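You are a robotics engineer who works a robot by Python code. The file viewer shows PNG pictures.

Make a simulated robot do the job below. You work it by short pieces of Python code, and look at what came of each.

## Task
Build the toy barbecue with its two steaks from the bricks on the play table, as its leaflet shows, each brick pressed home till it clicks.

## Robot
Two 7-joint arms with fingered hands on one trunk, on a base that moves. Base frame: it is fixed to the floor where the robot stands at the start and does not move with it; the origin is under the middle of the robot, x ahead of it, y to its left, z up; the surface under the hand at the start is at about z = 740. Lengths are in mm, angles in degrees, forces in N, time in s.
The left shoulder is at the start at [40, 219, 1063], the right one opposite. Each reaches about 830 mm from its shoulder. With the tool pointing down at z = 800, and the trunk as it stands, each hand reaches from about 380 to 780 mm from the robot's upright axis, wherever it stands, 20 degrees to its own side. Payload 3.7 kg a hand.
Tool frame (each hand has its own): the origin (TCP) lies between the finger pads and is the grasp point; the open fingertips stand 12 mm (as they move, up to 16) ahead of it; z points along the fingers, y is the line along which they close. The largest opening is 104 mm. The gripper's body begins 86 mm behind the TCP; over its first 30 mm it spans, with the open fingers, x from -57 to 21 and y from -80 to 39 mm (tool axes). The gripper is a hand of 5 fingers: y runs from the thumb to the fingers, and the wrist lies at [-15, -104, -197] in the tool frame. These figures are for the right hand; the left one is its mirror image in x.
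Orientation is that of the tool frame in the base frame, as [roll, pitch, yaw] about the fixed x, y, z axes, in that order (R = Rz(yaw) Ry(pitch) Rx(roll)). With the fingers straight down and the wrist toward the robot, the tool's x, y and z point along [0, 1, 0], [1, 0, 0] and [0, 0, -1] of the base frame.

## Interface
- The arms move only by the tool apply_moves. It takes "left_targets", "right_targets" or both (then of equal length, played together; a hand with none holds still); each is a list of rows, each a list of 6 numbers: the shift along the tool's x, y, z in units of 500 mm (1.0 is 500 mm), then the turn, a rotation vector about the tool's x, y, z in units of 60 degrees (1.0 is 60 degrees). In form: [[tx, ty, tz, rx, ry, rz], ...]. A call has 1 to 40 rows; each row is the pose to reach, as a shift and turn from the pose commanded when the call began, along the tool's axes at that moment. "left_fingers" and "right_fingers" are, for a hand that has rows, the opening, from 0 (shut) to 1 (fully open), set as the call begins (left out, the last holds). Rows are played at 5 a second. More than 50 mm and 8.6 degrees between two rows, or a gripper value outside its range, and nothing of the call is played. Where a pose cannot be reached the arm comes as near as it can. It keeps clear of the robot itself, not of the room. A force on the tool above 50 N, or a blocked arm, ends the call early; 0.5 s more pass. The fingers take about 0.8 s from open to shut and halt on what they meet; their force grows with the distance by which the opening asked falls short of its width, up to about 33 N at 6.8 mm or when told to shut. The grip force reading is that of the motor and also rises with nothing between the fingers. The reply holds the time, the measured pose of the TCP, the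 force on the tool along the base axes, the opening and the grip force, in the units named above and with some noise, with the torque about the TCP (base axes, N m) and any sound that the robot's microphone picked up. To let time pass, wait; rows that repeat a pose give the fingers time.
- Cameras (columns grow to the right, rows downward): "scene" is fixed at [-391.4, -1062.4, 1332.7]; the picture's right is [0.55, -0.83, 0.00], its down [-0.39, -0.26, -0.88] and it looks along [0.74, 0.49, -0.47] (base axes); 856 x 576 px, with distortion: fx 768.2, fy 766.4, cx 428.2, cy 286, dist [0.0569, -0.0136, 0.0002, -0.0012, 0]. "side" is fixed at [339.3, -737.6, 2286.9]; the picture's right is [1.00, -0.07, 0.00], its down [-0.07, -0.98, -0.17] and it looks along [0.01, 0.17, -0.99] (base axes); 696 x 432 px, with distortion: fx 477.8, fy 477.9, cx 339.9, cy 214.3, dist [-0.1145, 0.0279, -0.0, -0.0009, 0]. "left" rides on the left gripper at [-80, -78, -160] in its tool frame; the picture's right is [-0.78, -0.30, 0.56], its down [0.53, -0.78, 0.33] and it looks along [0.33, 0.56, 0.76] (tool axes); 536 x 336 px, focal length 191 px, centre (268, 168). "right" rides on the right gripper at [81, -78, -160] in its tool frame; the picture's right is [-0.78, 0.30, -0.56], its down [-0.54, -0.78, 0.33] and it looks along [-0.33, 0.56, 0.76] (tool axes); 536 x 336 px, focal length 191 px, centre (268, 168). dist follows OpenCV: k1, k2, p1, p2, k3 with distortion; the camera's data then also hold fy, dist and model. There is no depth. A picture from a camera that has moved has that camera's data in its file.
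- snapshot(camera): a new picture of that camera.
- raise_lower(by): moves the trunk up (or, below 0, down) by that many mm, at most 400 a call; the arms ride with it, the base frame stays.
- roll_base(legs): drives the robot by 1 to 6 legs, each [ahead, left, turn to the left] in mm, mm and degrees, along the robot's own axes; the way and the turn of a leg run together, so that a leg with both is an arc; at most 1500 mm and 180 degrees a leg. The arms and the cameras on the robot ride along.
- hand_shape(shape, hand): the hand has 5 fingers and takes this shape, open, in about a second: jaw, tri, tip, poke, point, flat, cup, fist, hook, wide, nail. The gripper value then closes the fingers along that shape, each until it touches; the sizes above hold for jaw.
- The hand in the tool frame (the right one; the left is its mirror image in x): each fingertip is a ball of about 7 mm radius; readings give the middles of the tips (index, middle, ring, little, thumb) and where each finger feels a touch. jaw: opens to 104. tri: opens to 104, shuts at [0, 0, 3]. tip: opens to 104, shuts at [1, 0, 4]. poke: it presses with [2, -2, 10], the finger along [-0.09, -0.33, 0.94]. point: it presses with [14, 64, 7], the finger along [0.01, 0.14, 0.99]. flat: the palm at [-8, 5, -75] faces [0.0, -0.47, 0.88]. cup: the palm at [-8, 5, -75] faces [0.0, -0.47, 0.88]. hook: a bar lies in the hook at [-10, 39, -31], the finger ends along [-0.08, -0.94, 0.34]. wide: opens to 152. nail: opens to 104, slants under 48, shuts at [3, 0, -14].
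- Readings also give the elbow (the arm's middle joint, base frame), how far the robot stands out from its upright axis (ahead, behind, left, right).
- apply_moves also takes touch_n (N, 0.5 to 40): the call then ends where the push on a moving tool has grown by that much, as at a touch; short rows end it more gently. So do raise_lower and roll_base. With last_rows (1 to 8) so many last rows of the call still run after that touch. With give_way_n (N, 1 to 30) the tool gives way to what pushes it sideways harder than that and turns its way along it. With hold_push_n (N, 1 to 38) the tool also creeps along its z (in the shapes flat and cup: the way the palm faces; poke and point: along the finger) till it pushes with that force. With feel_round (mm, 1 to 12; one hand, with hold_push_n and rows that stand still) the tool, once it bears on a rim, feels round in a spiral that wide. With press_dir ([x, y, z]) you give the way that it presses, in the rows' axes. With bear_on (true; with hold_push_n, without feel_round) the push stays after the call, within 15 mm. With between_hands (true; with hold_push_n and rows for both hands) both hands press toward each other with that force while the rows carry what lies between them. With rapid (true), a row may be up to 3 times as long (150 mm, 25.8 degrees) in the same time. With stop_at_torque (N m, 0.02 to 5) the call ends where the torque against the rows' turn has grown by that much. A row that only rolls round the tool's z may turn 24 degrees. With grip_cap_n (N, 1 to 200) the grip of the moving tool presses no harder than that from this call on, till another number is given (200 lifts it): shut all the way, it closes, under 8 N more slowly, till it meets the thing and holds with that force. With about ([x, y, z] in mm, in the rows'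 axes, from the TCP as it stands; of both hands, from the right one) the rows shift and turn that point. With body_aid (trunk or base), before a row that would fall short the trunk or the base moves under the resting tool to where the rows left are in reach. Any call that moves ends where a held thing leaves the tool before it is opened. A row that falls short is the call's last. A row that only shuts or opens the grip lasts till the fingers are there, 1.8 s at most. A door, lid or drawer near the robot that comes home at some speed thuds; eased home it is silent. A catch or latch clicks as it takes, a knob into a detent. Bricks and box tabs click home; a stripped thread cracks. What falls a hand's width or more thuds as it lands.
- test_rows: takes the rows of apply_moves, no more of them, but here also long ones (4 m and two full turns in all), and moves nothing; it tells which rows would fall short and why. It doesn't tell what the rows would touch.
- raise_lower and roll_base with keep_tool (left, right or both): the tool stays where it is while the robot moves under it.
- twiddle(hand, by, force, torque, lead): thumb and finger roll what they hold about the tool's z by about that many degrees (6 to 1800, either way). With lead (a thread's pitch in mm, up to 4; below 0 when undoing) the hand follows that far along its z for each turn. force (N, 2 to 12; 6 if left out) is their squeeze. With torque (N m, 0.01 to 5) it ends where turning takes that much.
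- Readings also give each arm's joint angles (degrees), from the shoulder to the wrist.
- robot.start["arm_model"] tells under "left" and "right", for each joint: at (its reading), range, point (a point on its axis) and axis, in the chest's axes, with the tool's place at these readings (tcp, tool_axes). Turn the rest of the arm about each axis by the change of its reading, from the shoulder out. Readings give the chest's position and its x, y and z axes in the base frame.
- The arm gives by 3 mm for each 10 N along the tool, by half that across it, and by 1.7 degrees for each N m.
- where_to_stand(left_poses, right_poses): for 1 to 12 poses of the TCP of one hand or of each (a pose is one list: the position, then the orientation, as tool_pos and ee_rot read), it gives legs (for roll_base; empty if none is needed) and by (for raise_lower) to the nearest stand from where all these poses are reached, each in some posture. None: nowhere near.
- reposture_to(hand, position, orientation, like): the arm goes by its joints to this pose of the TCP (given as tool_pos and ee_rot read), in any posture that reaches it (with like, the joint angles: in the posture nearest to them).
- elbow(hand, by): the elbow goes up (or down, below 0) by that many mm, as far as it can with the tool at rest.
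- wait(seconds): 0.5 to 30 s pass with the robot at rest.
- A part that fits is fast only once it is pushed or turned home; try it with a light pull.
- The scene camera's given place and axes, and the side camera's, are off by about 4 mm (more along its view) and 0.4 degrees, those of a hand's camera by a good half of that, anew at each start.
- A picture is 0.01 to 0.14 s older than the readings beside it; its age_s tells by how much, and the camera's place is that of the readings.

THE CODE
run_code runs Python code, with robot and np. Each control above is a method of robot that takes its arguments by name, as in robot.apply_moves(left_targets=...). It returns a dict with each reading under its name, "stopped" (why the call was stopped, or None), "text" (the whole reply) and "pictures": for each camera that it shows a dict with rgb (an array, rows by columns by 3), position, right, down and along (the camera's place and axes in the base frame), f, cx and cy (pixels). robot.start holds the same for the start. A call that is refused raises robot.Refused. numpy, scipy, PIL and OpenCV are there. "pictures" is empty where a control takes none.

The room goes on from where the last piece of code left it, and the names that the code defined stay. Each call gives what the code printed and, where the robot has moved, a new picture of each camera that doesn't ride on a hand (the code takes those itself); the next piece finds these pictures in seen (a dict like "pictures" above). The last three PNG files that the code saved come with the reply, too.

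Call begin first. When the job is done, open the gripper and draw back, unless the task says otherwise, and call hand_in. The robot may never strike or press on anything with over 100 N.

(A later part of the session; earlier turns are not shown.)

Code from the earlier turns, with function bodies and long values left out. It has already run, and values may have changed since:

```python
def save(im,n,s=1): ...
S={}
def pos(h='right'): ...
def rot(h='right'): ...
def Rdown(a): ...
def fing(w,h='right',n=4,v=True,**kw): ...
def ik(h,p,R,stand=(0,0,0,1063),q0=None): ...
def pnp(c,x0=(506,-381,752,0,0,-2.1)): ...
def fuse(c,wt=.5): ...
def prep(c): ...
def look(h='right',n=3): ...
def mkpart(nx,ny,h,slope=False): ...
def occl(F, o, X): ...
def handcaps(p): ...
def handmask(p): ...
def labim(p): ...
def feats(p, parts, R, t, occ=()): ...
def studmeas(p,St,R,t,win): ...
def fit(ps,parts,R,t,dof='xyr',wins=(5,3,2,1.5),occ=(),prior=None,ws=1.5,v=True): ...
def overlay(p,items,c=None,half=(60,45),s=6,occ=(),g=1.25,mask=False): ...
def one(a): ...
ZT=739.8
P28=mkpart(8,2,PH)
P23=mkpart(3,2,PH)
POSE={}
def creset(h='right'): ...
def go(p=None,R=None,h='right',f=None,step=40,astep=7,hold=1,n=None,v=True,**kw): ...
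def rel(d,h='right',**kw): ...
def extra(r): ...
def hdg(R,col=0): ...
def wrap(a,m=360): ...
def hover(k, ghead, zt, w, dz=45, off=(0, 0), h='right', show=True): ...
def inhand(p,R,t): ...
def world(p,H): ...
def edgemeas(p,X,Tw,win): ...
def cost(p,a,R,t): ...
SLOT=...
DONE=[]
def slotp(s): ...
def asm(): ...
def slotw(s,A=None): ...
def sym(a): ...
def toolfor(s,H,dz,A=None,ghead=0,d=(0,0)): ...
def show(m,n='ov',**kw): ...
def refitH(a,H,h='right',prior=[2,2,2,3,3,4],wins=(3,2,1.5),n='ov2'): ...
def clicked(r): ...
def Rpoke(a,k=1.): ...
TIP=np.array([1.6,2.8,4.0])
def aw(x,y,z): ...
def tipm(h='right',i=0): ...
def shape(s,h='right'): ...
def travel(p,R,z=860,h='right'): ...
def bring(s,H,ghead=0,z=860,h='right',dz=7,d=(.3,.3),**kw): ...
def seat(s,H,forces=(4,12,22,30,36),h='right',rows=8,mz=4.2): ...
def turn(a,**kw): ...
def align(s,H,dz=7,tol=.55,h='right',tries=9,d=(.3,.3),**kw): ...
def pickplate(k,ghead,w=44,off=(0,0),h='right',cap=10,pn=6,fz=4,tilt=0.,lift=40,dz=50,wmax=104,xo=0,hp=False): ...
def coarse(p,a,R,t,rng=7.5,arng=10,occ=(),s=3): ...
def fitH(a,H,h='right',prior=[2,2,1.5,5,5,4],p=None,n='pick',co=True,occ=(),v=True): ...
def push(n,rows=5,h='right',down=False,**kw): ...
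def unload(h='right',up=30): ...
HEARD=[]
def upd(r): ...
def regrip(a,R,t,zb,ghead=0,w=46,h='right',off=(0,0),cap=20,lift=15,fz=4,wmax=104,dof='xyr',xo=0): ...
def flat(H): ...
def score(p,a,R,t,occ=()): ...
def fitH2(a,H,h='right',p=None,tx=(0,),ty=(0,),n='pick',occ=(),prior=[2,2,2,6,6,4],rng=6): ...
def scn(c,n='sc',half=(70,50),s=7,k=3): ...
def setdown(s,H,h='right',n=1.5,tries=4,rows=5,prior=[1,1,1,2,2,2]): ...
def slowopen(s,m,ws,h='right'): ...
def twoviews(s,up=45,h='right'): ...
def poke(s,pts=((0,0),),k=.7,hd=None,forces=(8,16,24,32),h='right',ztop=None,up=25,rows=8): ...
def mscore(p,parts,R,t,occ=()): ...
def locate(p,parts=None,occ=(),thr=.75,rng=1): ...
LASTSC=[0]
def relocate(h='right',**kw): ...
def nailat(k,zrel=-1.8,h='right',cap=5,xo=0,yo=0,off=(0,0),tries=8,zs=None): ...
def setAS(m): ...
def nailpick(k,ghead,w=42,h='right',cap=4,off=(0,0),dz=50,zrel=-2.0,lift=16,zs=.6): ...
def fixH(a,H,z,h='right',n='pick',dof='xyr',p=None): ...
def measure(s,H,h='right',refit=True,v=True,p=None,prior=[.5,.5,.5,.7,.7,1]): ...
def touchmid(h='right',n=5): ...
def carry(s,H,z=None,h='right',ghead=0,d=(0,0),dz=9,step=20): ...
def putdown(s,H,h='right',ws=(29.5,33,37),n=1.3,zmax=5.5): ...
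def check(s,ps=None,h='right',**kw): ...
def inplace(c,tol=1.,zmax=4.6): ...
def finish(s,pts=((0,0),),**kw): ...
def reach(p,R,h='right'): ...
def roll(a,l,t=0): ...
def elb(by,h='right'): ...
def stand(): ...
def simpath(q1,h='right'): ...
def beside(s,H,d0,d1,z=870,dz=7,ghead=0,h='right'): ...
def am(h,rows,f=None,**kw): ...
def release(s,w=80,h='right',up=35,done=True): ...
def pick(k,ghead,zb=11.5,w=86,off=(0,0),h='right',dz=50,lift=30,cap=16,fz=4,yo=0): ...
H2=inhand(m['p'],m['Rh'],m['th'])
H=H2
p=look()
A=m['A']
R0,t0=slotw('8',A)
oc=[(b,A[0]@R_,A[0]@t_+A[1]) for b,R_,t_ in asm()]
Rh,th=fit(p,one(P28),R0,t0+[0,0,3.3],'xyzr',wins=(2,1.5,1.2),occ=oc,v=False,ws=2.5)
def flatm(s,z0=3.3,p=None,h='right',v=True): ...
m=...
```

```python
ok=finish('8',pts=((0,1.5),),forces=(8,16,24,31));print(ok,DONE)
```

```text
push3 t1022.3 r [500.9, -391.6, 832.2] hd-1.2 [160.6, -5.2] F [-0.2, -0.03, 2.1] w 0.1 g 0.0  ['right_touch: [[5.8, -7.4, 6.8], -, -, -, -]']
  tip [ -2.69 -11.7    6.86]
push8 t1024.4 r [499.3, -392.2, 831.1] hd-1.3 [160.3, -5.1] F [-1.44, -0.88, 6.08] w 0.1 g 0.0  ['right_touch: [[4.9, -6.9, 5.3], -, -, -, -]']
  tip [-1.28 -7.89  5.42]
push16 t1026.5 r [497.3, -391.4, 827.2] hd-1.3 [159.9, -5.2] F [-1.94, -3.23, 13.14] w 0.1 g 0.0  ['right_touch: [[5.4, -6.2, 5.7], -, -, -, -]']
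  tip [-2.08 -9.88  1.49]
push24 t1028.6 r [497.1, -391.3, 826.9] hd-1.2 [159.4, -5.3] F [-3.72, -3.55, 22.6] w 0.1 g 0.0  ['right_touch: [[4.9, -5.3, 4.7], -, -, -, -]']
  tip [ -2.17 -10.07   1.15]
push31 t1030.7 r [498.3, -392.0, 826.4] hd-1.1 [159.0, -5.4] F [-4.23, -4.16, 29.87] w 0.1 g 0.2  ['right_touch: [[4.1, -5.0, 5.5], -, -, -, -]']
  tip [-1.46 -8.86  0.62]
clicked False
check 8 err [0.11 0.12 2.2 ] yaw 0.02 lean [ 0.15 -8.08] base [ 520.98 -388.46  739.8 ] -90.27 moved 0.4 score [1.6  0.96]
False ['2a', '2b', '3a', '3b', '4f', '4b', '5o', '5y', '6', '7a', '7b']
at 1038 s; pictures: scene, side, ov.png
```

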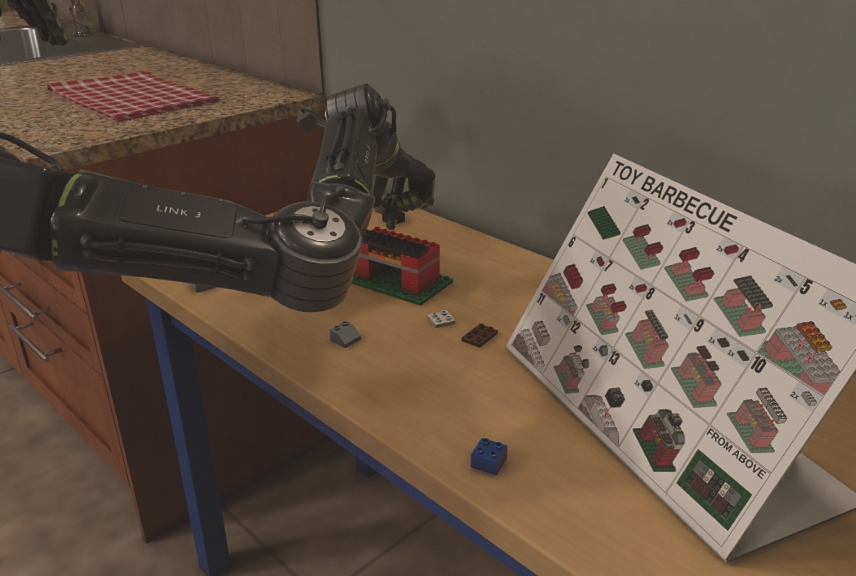

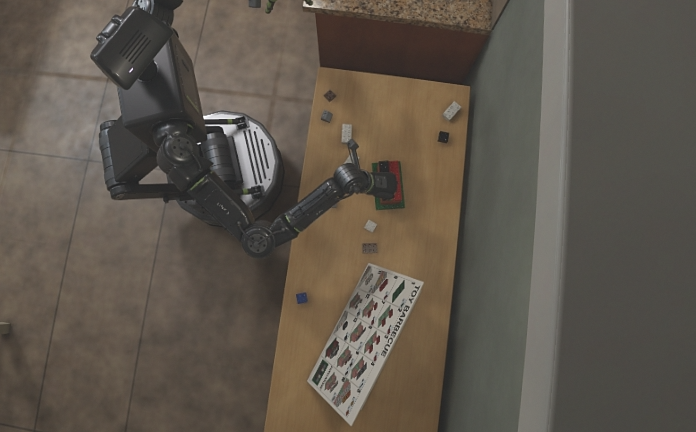

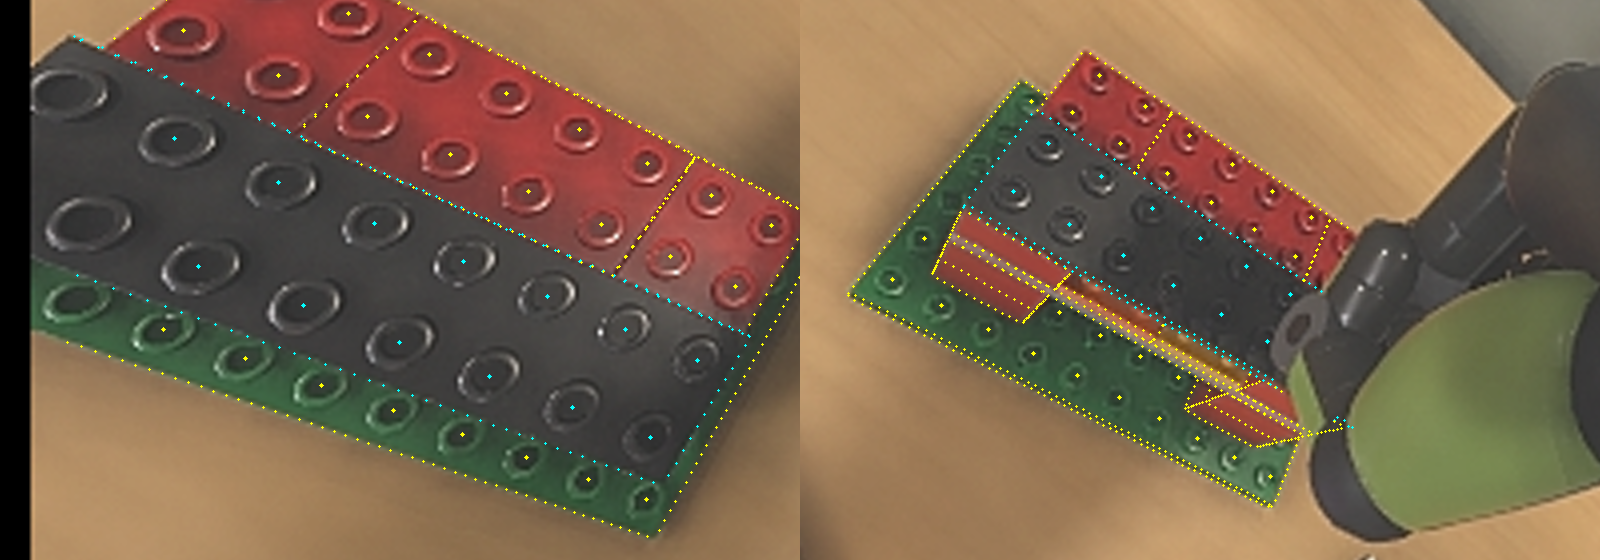

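```python
rel((0,0,25),v=False)
shape('poke');print(S['right_fingertips'],S['right_grip_width'])
upd(robot.wait(seconds=1));print(S['right_fingertips'],S['right_grip_width'])
rel((0,0,2),v=False);print(S['right_fingertips'],S['right_grip_width'])
```

```text
[[3.4, -10.6, 0.0], [-9.0, -3.8, -47.0], [-24.8, -7.0, -55.3], [-37.2, -7.8, -62.3], [16.3, 6.4, -38.2]] 0.1
[[3.4, -10.6, 0.0], [-9.0, -3.8, -47.0], [-24.8, -7.0, -55.3], [-37.2, -7.8, -62.3], [16.3, 6.4, -38.2]] 0.1
[[3.4, -10.6, 0.0], [-9.0, -3.8, -47.0], [-24.8, -7.0, -55.3], [-37.2, -7.8, -62.3], [16.3, 6.4, -38.2]] 0.1
at 1041 s; pictures: scene, side
```

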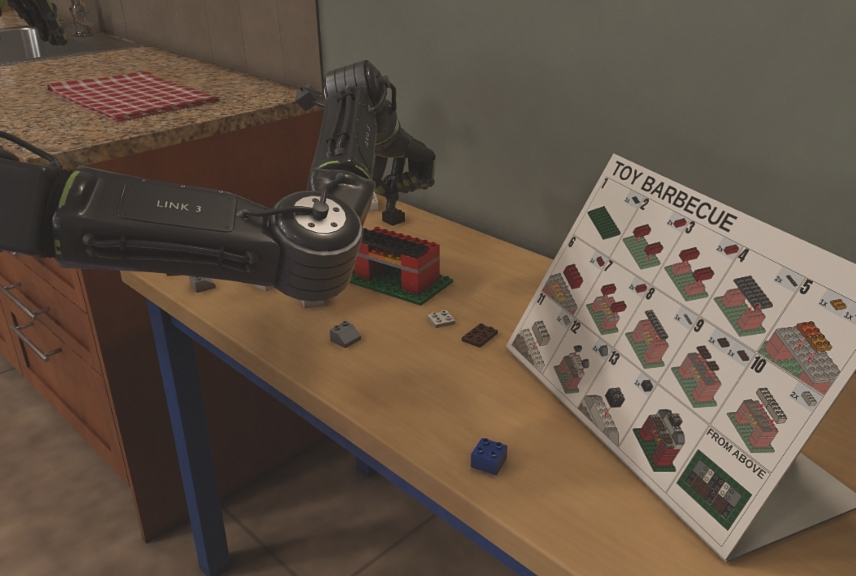

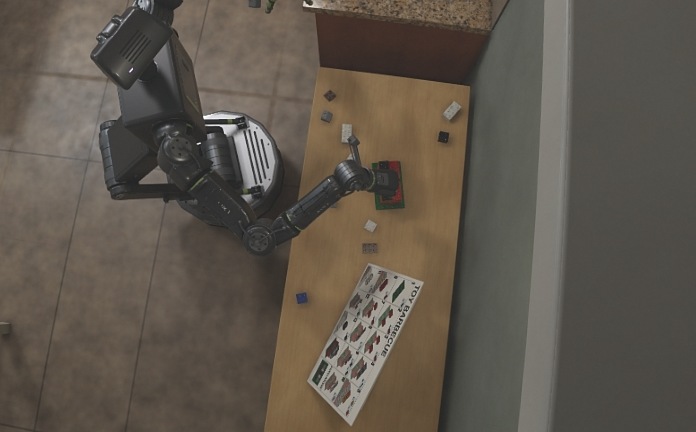

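```python
shape('jaw');print(S['right_fingertips'],S['right_grip_width'])
shape('poke');print(S['right_fingertips'],S['right_grip_width'])
upd(robot.wait(seconds=1));print(S['right_fingertips'],S['right_grip_width'])
fing(104,grip_cap_n=200);print(S['right_fingertips'],S['right_grip_width'])
save(look()['rgb'],'now',2)
```

```text
[[4.2, 53.1, 3.9], [-11.1, 56.8, 3.7], [-27.2, 52.4, 2.3], [-43.3, 46.5, -13.7], [2.5, -56.7, 2.8]] 97.5
[[0.8, 5.3, 5.0], [-8.7, -3.2, -46.2], [-24.9, -7.5, -48.8], [-38.4, -9.1, -55.1], [9.6, 0.7, -38.9]] 0.0
[[2.4, -0.4, 3.3], [-9.1, -4.5, -47.2], [-24.9, -6.6, -54.6], [-36.5, -8.6, -62.1], [6.5, -3.5, -40.7]] 0.0
 t1045.5 r [487.9, -416.7, 890.8] hd0.2 [179.8, -0.3] F [0.24, -0.01, -0.16] w 0.0 g 0.1  
[[2.4, -0.4, 3.3], [-9.1, -4.5, -47.2], [-24.9, -6.6, -54.6], [-36.5, -8.6, -62.1], [6.5, -3.5, -40.7]] 0.0
at 1046 s; pictures: scene, side, now.png
```

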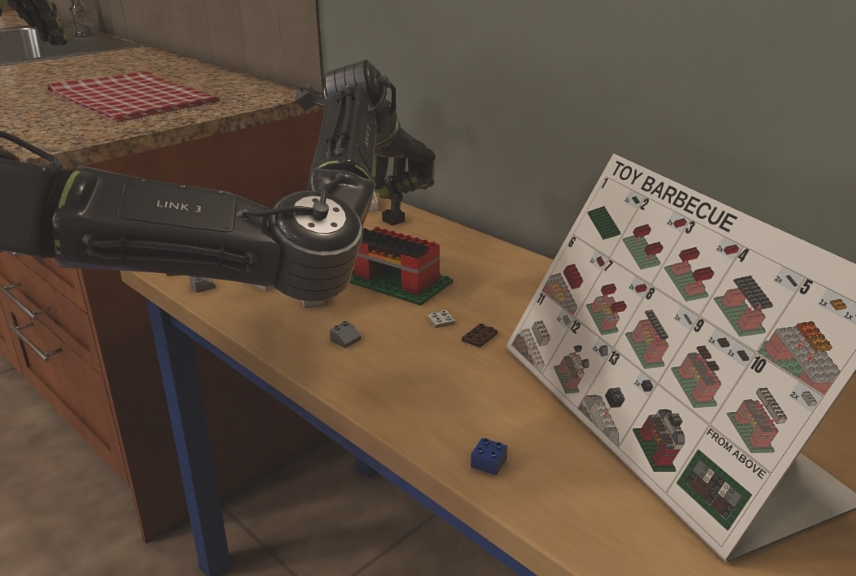

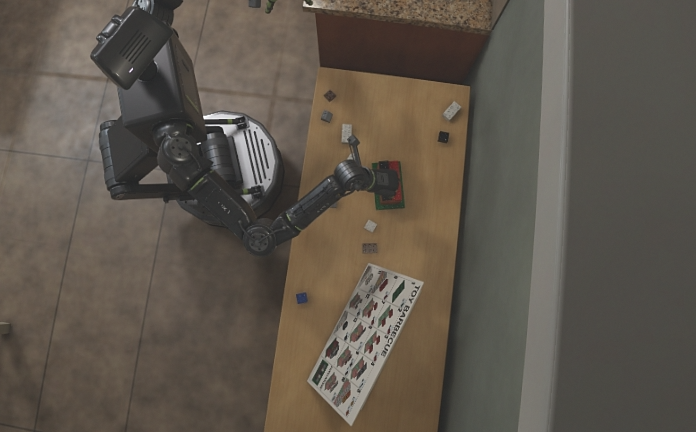

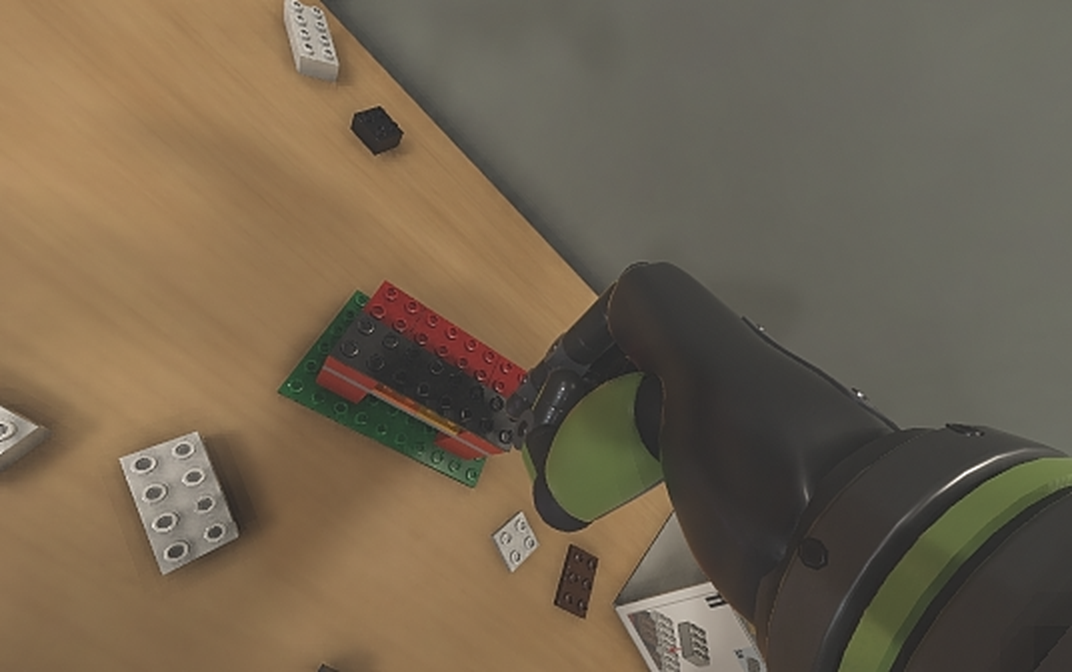

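```python
def pokeshape():
    global TIP
    for i in range(3):
        if S['right_shape']!='poke' or np.linalg.norm(np.array(S['right_fingertips'][0])-[2.4,0,3.3])>3:
            shape('jaw');shape('poke');upd(robot.wait(seconds=1))
    TIP=np.array(S['right_fingertips'][0]);print('TIP',TIP)
    if np.linalg.norm(TIP-[2.4,0,3.3])>3: raise Exception('bad poke shape')
def finish(s,pts=((0,0),),**kw):
    pokeshape();ok=poke(s,pts,**{'k':1.,**kw});print('clicked',ok)
    c=check(s,twoviews(s),z0=.3)
    if ok and abs(c['e'][2])<1 and s not in DONE: DONE.append(s)
    return ok
ok=finish('8',pts=((0,4),),forces=(8,16,24,31));print(ok,DONE)
```

```text
TIP [ 2.4 -0.4  3.3]
push3 t1050.9 r [507.1, -390.9, 832.7] hd-1.3 [160.7, -5.2] F [-0.44, -0.52, 2.47] w 0.0 g 0.1  ['right_touch: [[-2.0, 3.4, 9.7], -, -, -, -]']
  tip [-0.78  3.87  6.41]
push8 t1053.0 r [507.1, -390.4, 832.6] hd-1.4 [160.3, -5.2] F [-0.98, -0.21, 7.0] w 0.0 g 0.0  ['right_touch: [[-2.4, 3.5, 9.8], -, -, -, -]']
  tip [-0.89  4.34  6.23]
push16 t1055.1 r [510.6, -391.1, 830.4] hd-1.3 [159.4, -5.3] F [1.13, -0.55, 12.79] w 0.0 g 0.1  ['right_touch: [[-2.8, 1.4, 9.7], -, -, -, -]']
  tip [0.73 6.3  4.24]
push24 t1057.2 r [508.2, -387.5, 826.4] hd-1.2 [159.1, -5.7] F [3.43, 0.79, 20.93] w 0.0 g 0.1  ['right_touch: [[1.0, -4.2, 6.7], -, -, -, -]']
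  tip [-4.35 -0.43  0.71]
push31 t1059.3 r [508.8, -391.5, 823.8] hd-1.5 [159.1, -5.5] F [4.15, 1.92, 29.4] w 0.0 g 0.0  ['right_touch: [[6.4, -4.3, 4.8], -, -, -, -]']
  tip [-2.85 -0.96 -1.78]
clicked False
!! off by [-0.48 -1.41  5.3 ]
!! off by [ 2.42  1.69 -4.4 ]
check 8 err [0.23 0.37 0.56] yaw -0.05 lean [-0.61 -2.22] base [ 519.67 -389.39  739.8 ] -92.22 moved 0.3 score [1.4  1.01]
False ['2a', '2b', '3a', '3b', '4f', '4b', '5o', '5y', '6', '7a', '7b']
at 1067 s; pictures: scene, side, ov.png
```

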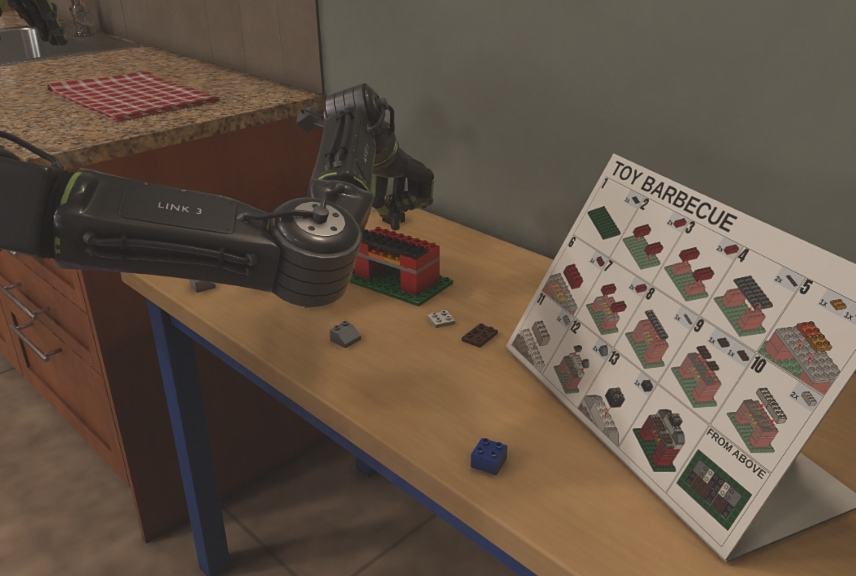

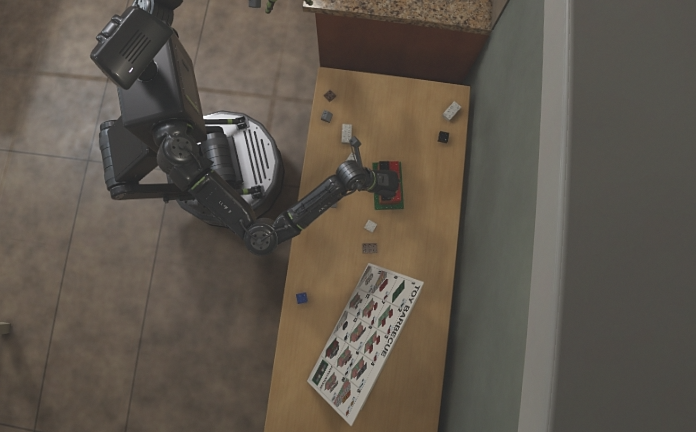

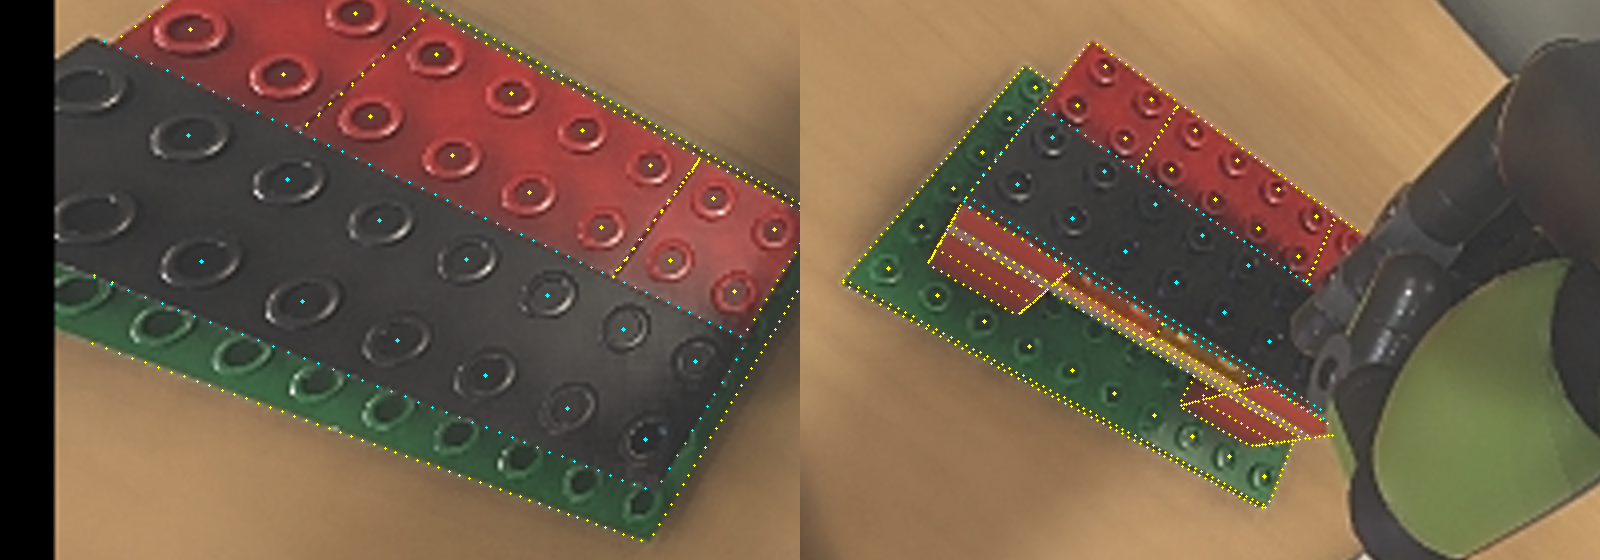

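```python
print(HEARD[-5:])
ok=finish('8',pts=((48,1),(-48,1)),forces=(8,16,24,30));print(ok,DONE)
```

```text
[(736.1, 'heard: click'), (814.8, 'heard: click'), (838.3, 'heard: thud'), (924.1, 'heard: click'), (965.4, 'heard: click')]
TIP [ 2.3 -0.8  3.2]
push3 t1070.7 r [501.7, -440.5, 829.4] hd-3.4 [160.4, -5.2] F [-0.33, -0.09, 1.03] w 0.0 g 0.0  ['right_touch: [[-2.5, 2.8, 10.1], -, -, -, -]']
  tip [48.28  1.04  2.87]
push8 t1072.8 r [504.0, -440.6, 829.7] hd-3.4 [159.9, -5.1] F [0.25, 0.17, 7.0] w 0.0 g 0.0  ['right_touch: [[-2.9, 4.6, 9.5], -, -, -, -]']
  tip [49.36  5.81  3.11]
push16 t1074.6 r [502.7, -439.9, 828.4] hd-3.5 [159.6, -5.3] F [1.19, -0.87, 14.0] w 0.0 g 0.0  ['right_touch: [[-3.3, 3.3, 10.4], -, -, -, -]']
  tip [48.77  3.94  2.48]
push24 t1076.4 r [502.6, -439.9, 828.1] hd-3.5 [158.7, -5.3] F [0.74, -1.32, 22.21] w 0.0 g 0.1  ['right_touch: [[-2.7, 4.7, 9.5], -, -, -, -]']
  tip [48.77  3.88  2.23]
push30 t1078.2 r [502.0, -440.2, 827.6] hd-3.6 [158.4, -5.2] F [0.31, -1.5, 28.48] w 0.0 g 0.1  ['right_touch: [[-2.8, 4.4, 9.5], -, -, -, -]']
  tip [49.11  3.31  1.74]
push3 t1085.8 r [505.9, -342.2, 830.0] hd-3.0 [160.6, -5.3] F [-0.03, -0.09, 0.18] w 0.0 g 0.0  ['right_touch: [[-0.1, 2.4, 10.1], -, -, -, -]']
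push3 t1087.4 r [506.7, -342.1, 829.5] hd-2.9 [161.0, -5.0] F [-0.15, 0.24, 2.81] w 0.0 g 0.2  ['right_touch: [[-1.8, 4.0, 9.5], -, -, -, -]']
  tip [-48.77   3.77   2.83]
push8 t1089.4 r [505.9, -343.1, 829.9] hd-2.9 [160.5, -5.1] F [-0.47, -0.41, 7.19] w 0.0 g 0.0  ['right_touch: [[-2.2, 2.1, 9.5], -, -, -, -]']
  tip [-48.18   1.81   3.72]
push16 t1091.5 r [505.9, -343.1, 829.8] hd-2.9 [159.8, -5.2] F [-1.69, -1.29, 14.42] w 0.0 g 0.0  ['right_touch: [[-1.6, 2.5, 10.6], -, -, -, -]']
  tip [-47.93   2.49   3.32]
   >> 1093.6 heard: click
push24 t1093.6 r [505.0, -341.8, 824.9] hd-3.0 [159.7, -5.4] F [1.3, -1.89, 20.67] w 0.0 g 0.1  ['right_touch: [[2.2, -4.2, 5.9], -, -, -, -]', 'heard: click']
  tip [-50.39  -4.83  -0.7 ]
clicked True
!! off by [-3.18 -4.53 -1.1 ]
!! off by [-0.08  4.67 -1.8 ]
check 8 err [0.13 0.28 0.35] yaw 0.08 lean [-0.18 -4.01] base [ 523.99 -389.46  739.8 ] -93.67 moved 0.4 score [1.2  0.81]
True ['2a', '2b', '3a', '3b', '4f', '4b', '5o', '5y', '6', '7a', '7b', '8']
at 1101 s; pictures: scene, side, ov.png
```

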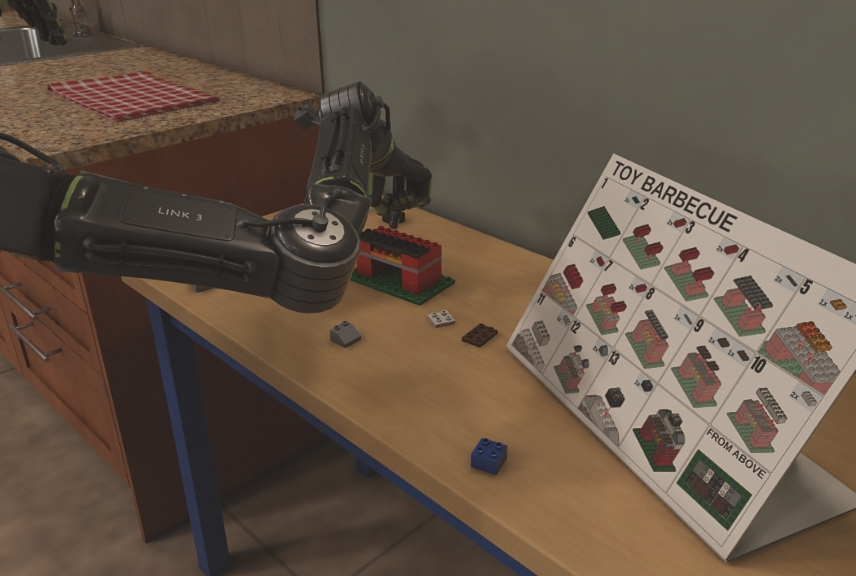

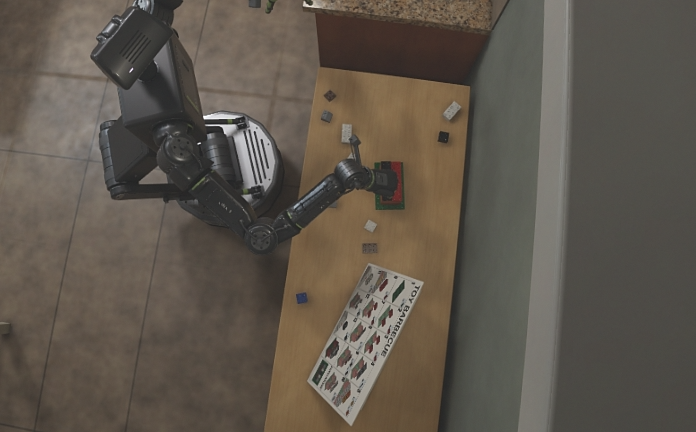

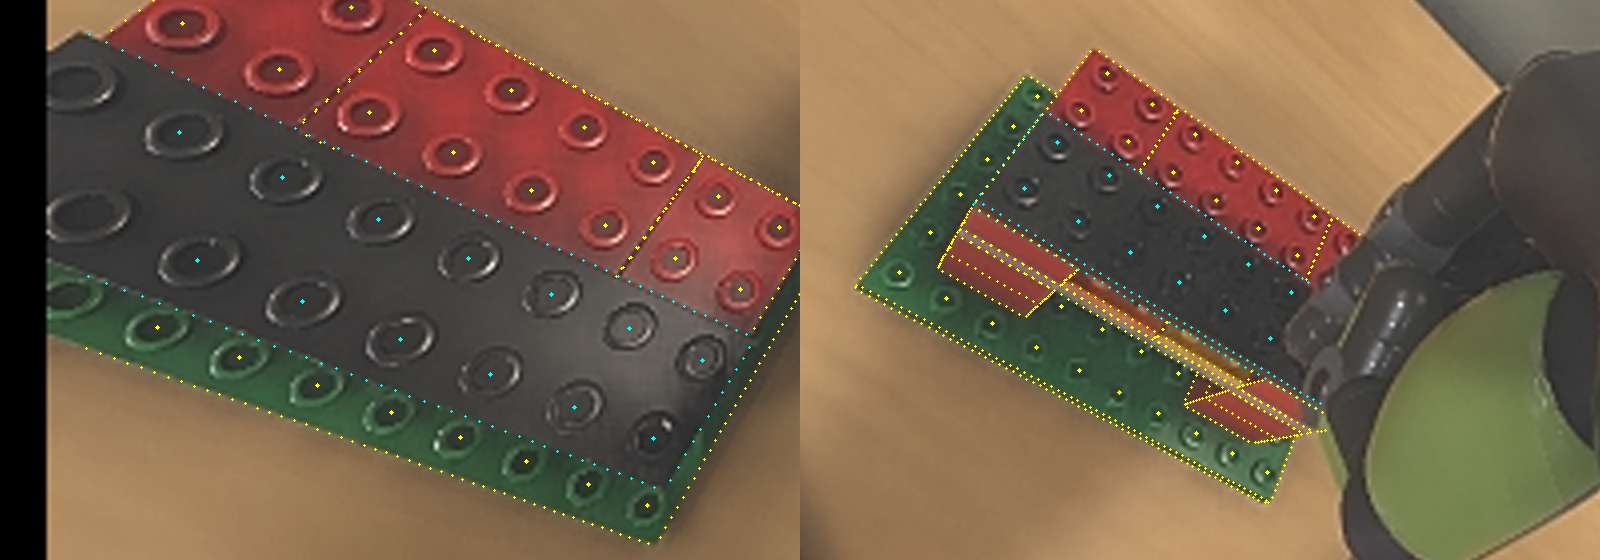

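```python
ok=poke('8',((48,0),),k=1.,forces=(10,22));print(ok)
go([500,-420,880],Rdown(0),v=False);p=relocate()
ps=scn(slotw('8')[1],half=(55,42),s=10)
```

```text
!! off by [4.28 2.21 4.34]
push3 t1105.4 r [503.9, -439.9, 828.2] hd-4.7 [160.7, -5.3] F [-0.13, 0.1, -0.04] w 0.0 g 0.0  ['right_touch: [[-0.2, 4.6, 10.3], -, -, -, -]']
push3 t1107.2 r [504.9, -440.3, 824.1] hd-4.6 [160.6, -5.4] F [0.6, -0.24, 2.26] w 0.0 g 0.1  ['right_touch: [[3.2, -2.7, 7.0], -, -, -, -]']
  tip [48.27 -0.83 -1.52]
push10 t1109.1 r [502.8, -440.6, 824.7] hd-4.6 [160.2, -5.4] F [-0.6, -0.07, 8.53] w 0.0 g 0.1  ['right_touch: [[0.7, 2.2, 9.5], -, -, -, -]']
  tip [50.66 -0.96 -1.07]
push22 t1111.1 r [502.5, -440.4, 824.5] hd-4.6 [159.4, -5.4] F [-4.6, -0.5, 19.6] w 0.0 g 0.0  ['right_touch: [[-0.1, 3.2, 10.1], -, -, -, -]']
  tip [50.13 -0.25 -1.6 ]
False
model [ 526.06 -391.35  740.67] -92.32 score 1.26
at 1115 s; pictures: scene, side, sc.png
```

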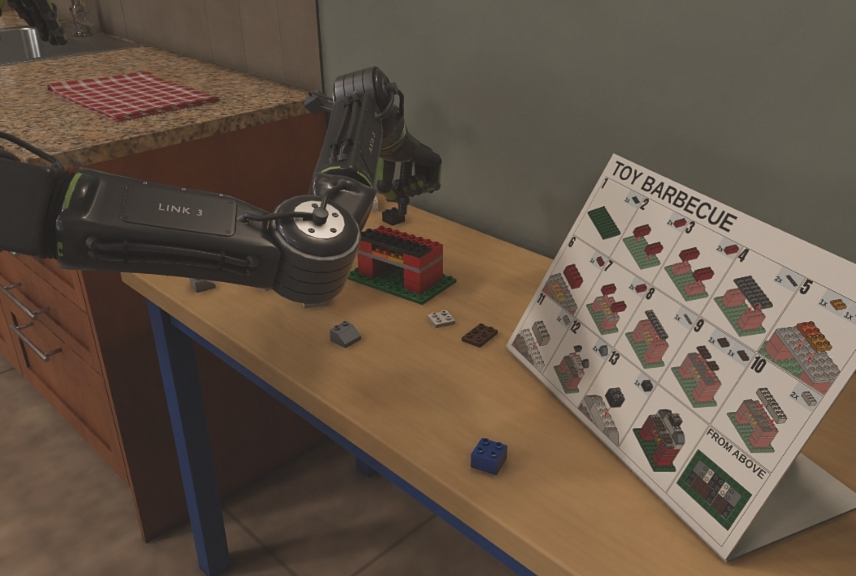

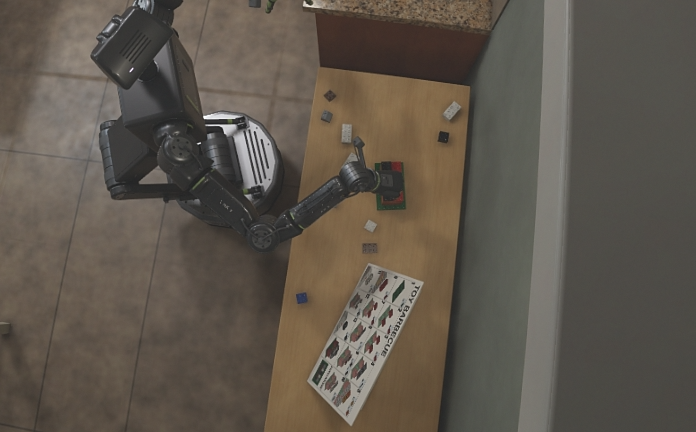

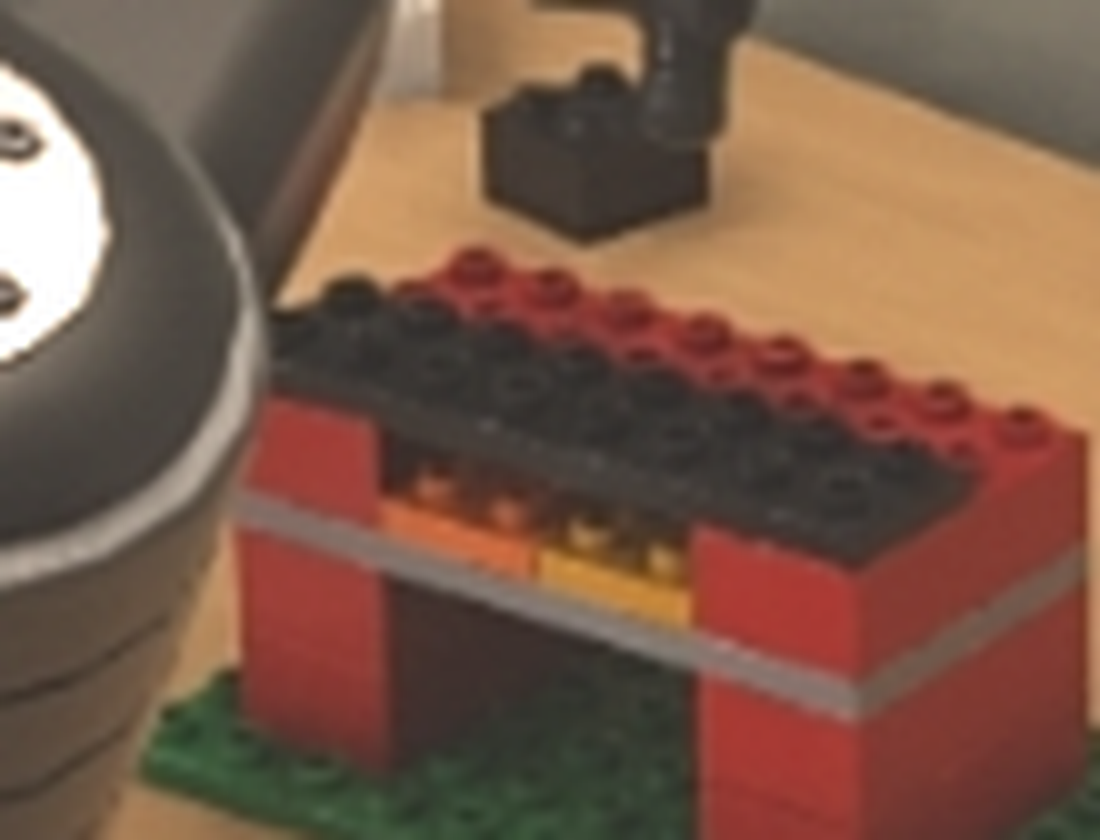

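```python
q=np.array(S['right_joint angles'])
for P_,R_ in [([441,-592,790],Rpoke(-70,1)),([441,-592,755],Rpoke(-70,1)),([375,-555,755],Rpoke(-70,1)),([375,-555,738],Rdown(-92)),([375,-555,800],Rdown(-92))]:
    e,q=ik('right',P_,R_,stand(),q);print(P_,round(e,2),np.round(q))
reach([441,-592,790],Rpoke(-70,1));reach([375,-555,738],Rdown(-92));reach([375,-555,810],Rdown(-92))
```

```text
[441, -592, 790] 0.0 [ 40.  60. -44.  88.  11. -94. 100.]
[441, -592, 755] 0.0 [ 38.  58. -46.  85.   9. -90. 103.]
[375, -555, 755] 0.0 [  30.   63.  -46.  104.   11. -101.  111.]
[375, -555, 738] 0.0 [  36.   55.  -36.   86.   28. -109.  111.]
[375, -555, 800] 0.0 [  51.   63.  -51.   90.   41. -112.  115.]
every row is in reach
right fingertips at the last pose, as now bent (base frame): [[445.0, -592.0, 787.0], [422.0, -578.0, 831.0], [404.0, -578.0, 836.0], [392.0, -580.0, 841.0], [437.0, -575.0, 827.0]]
every row is in reach
right fingertips at the last pose, as now bent (base frame): [[378.0, -555.0, 734.0], [366.0, -550.0, 784.0], [350.0, -546.0, 792.0], [338.0, -545.0, 799.0], [381.0, -551.0, 778.0]]
every row is in reach
right fingertips at the last pose, as now bent (base frame): [[378.0, -555.0, 806.0], [366.0, -550.0, 856.0], [350.0, -546.0, 864.0], [338.0, -545.0, 871.0], [381.0, -551.0, 850.0]]
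at 1115 s; pictures: scene, side
```

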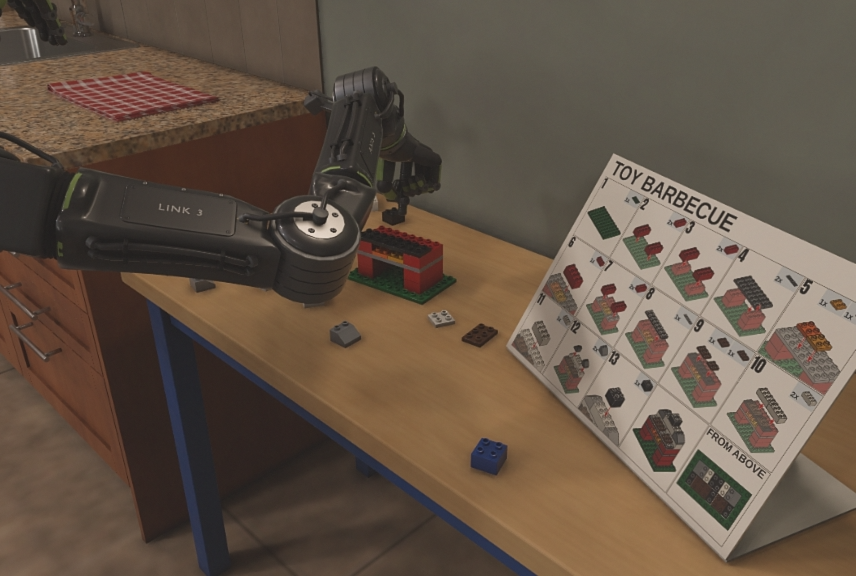

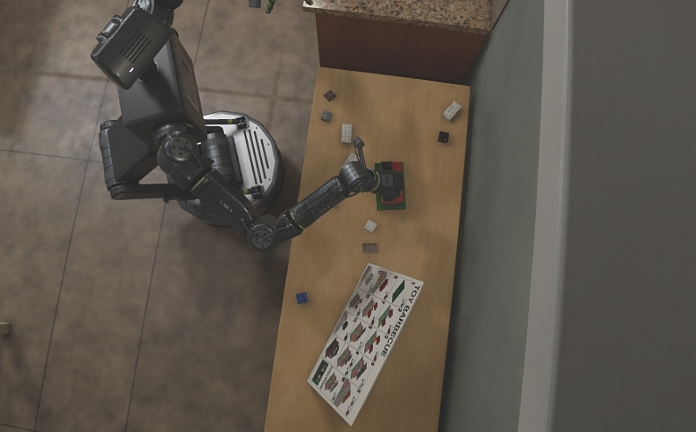

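```python
Rp=Rpoke(-60,1)
go([460,-500,880],Rpoke(-30,1),v=False,hold=0)
go([445,-570,840],Rp,hold=2,v=False);p1=look()
go(np.array([449,-590,790])-Rp@TIP,Rp,hold=2,step=15);p2=look()
POSE['R']=fit([p1,p2],one(P23),*POSE['R'],'xyr',wins=(4,3,2,1.5))
save(np.hstack([overlay(p,[(one(P23),*POSE['R'])]) for p in(p1,p2)]),'ov');save(p2['rgb'],'now',2)
print(S['right_joint angles'],S['right_elbow'])
```

```text
t1119.6 r [448.3, -590.4, 790.9] hd-61.0 [160.6, -5.2] F [0.13, -0.22, -0.11] w 0.0 g 0.1  
fit [ 441.78 -591.9   739.8 ] ang [ 0.    0.   -2.77] n 142 studs 12 med 0.10 p80 0.20
[36.3, 64.4, -42.5, 93.1, 12.8, -85.4, 95.7] [76.1, -595.1, 959.2]
at 1120 s; pictures: scene, side, ov.png, now.png
```

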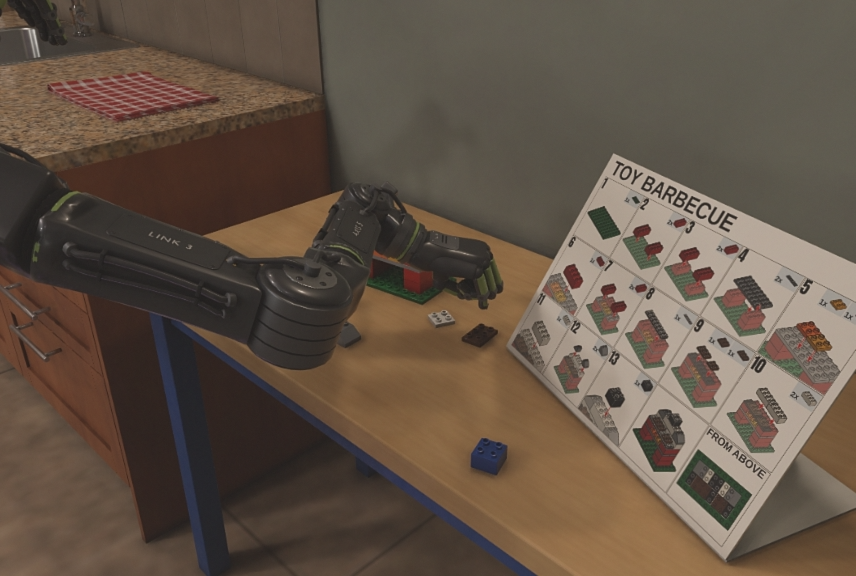

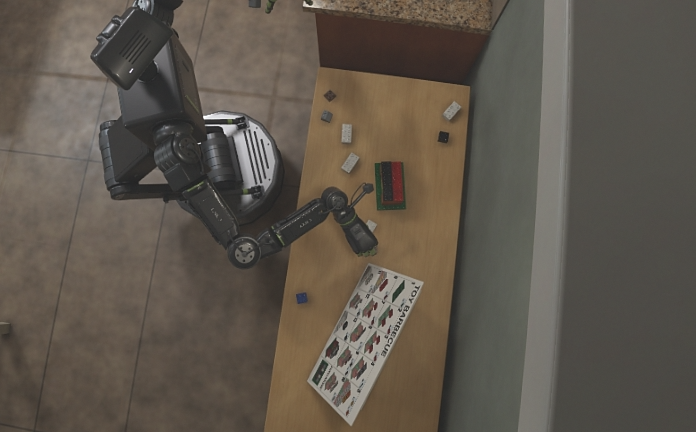

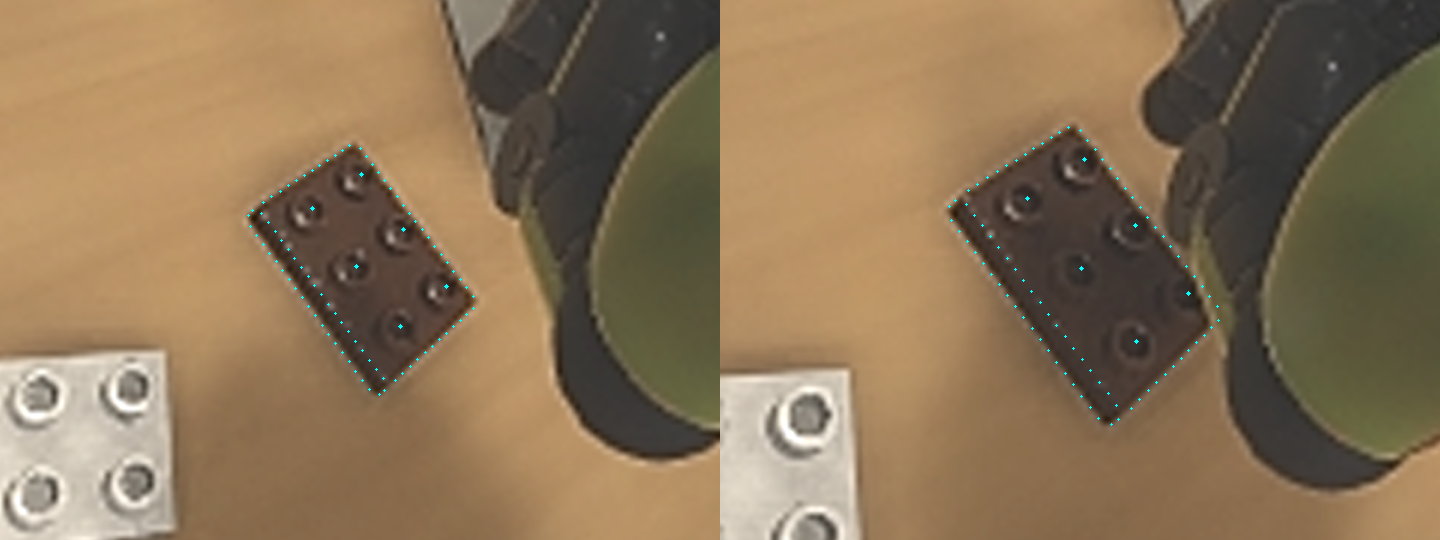

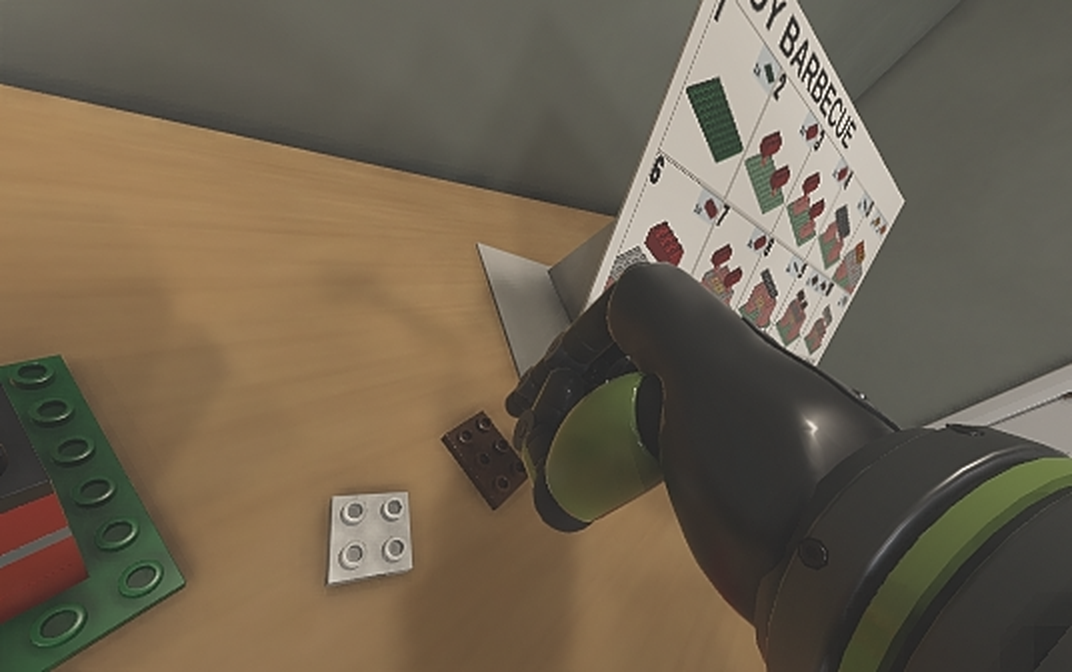

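```python
print(p2['position'],p2['position']-[0,0,37])
R_,t_=POSE['R'];pk=t_+R_@[8,0,0]
assert p2['position'][2]-37>855
r=go(np.r_[pk[:2],ZT+6.4+7+7]-Rp@TIP,Rp,step=8,hold=2,touch_n=2)
for i in range(3):
    r=push(2,6,down=True)
    if r['right_mean force'][2]>1: break
print(pos('right')+rot('right')@np.array(S['right_fingertips'][0]),pk)
save(look()['rgb'],'now',2)
```

```text
[ 441.02 -449.49  923.22] [ 441.02 -449.49  886.22]
 t1121.3 r [447.9, -593.2, 763.4] hd-61.0 [160.6, -5.1] F [-0.16, 0.11, -0.08] w 0.0 g 0.1  
push2 t1122.7 r [447.6, -594.1, 759.8] hd-61.0 [160.5, -5.2] F [0.15, 0.2, 0.35] w 0.0 g 0.0  ['right_touch: [[4.1, 2.9, 10.4], -, -, -, -]']
push2 t1124.3 r [448.4, -593.9, 758.4] hd-61.0 [160.6, -5.1] F [0.44, -0.05, 1.73] w 0.0 g 0.1  
[ 450.61 -592.67  755.99] [ 449.77 -592.29  739.8 ]
at 1124 s; pictures: scene, side, now.png
```

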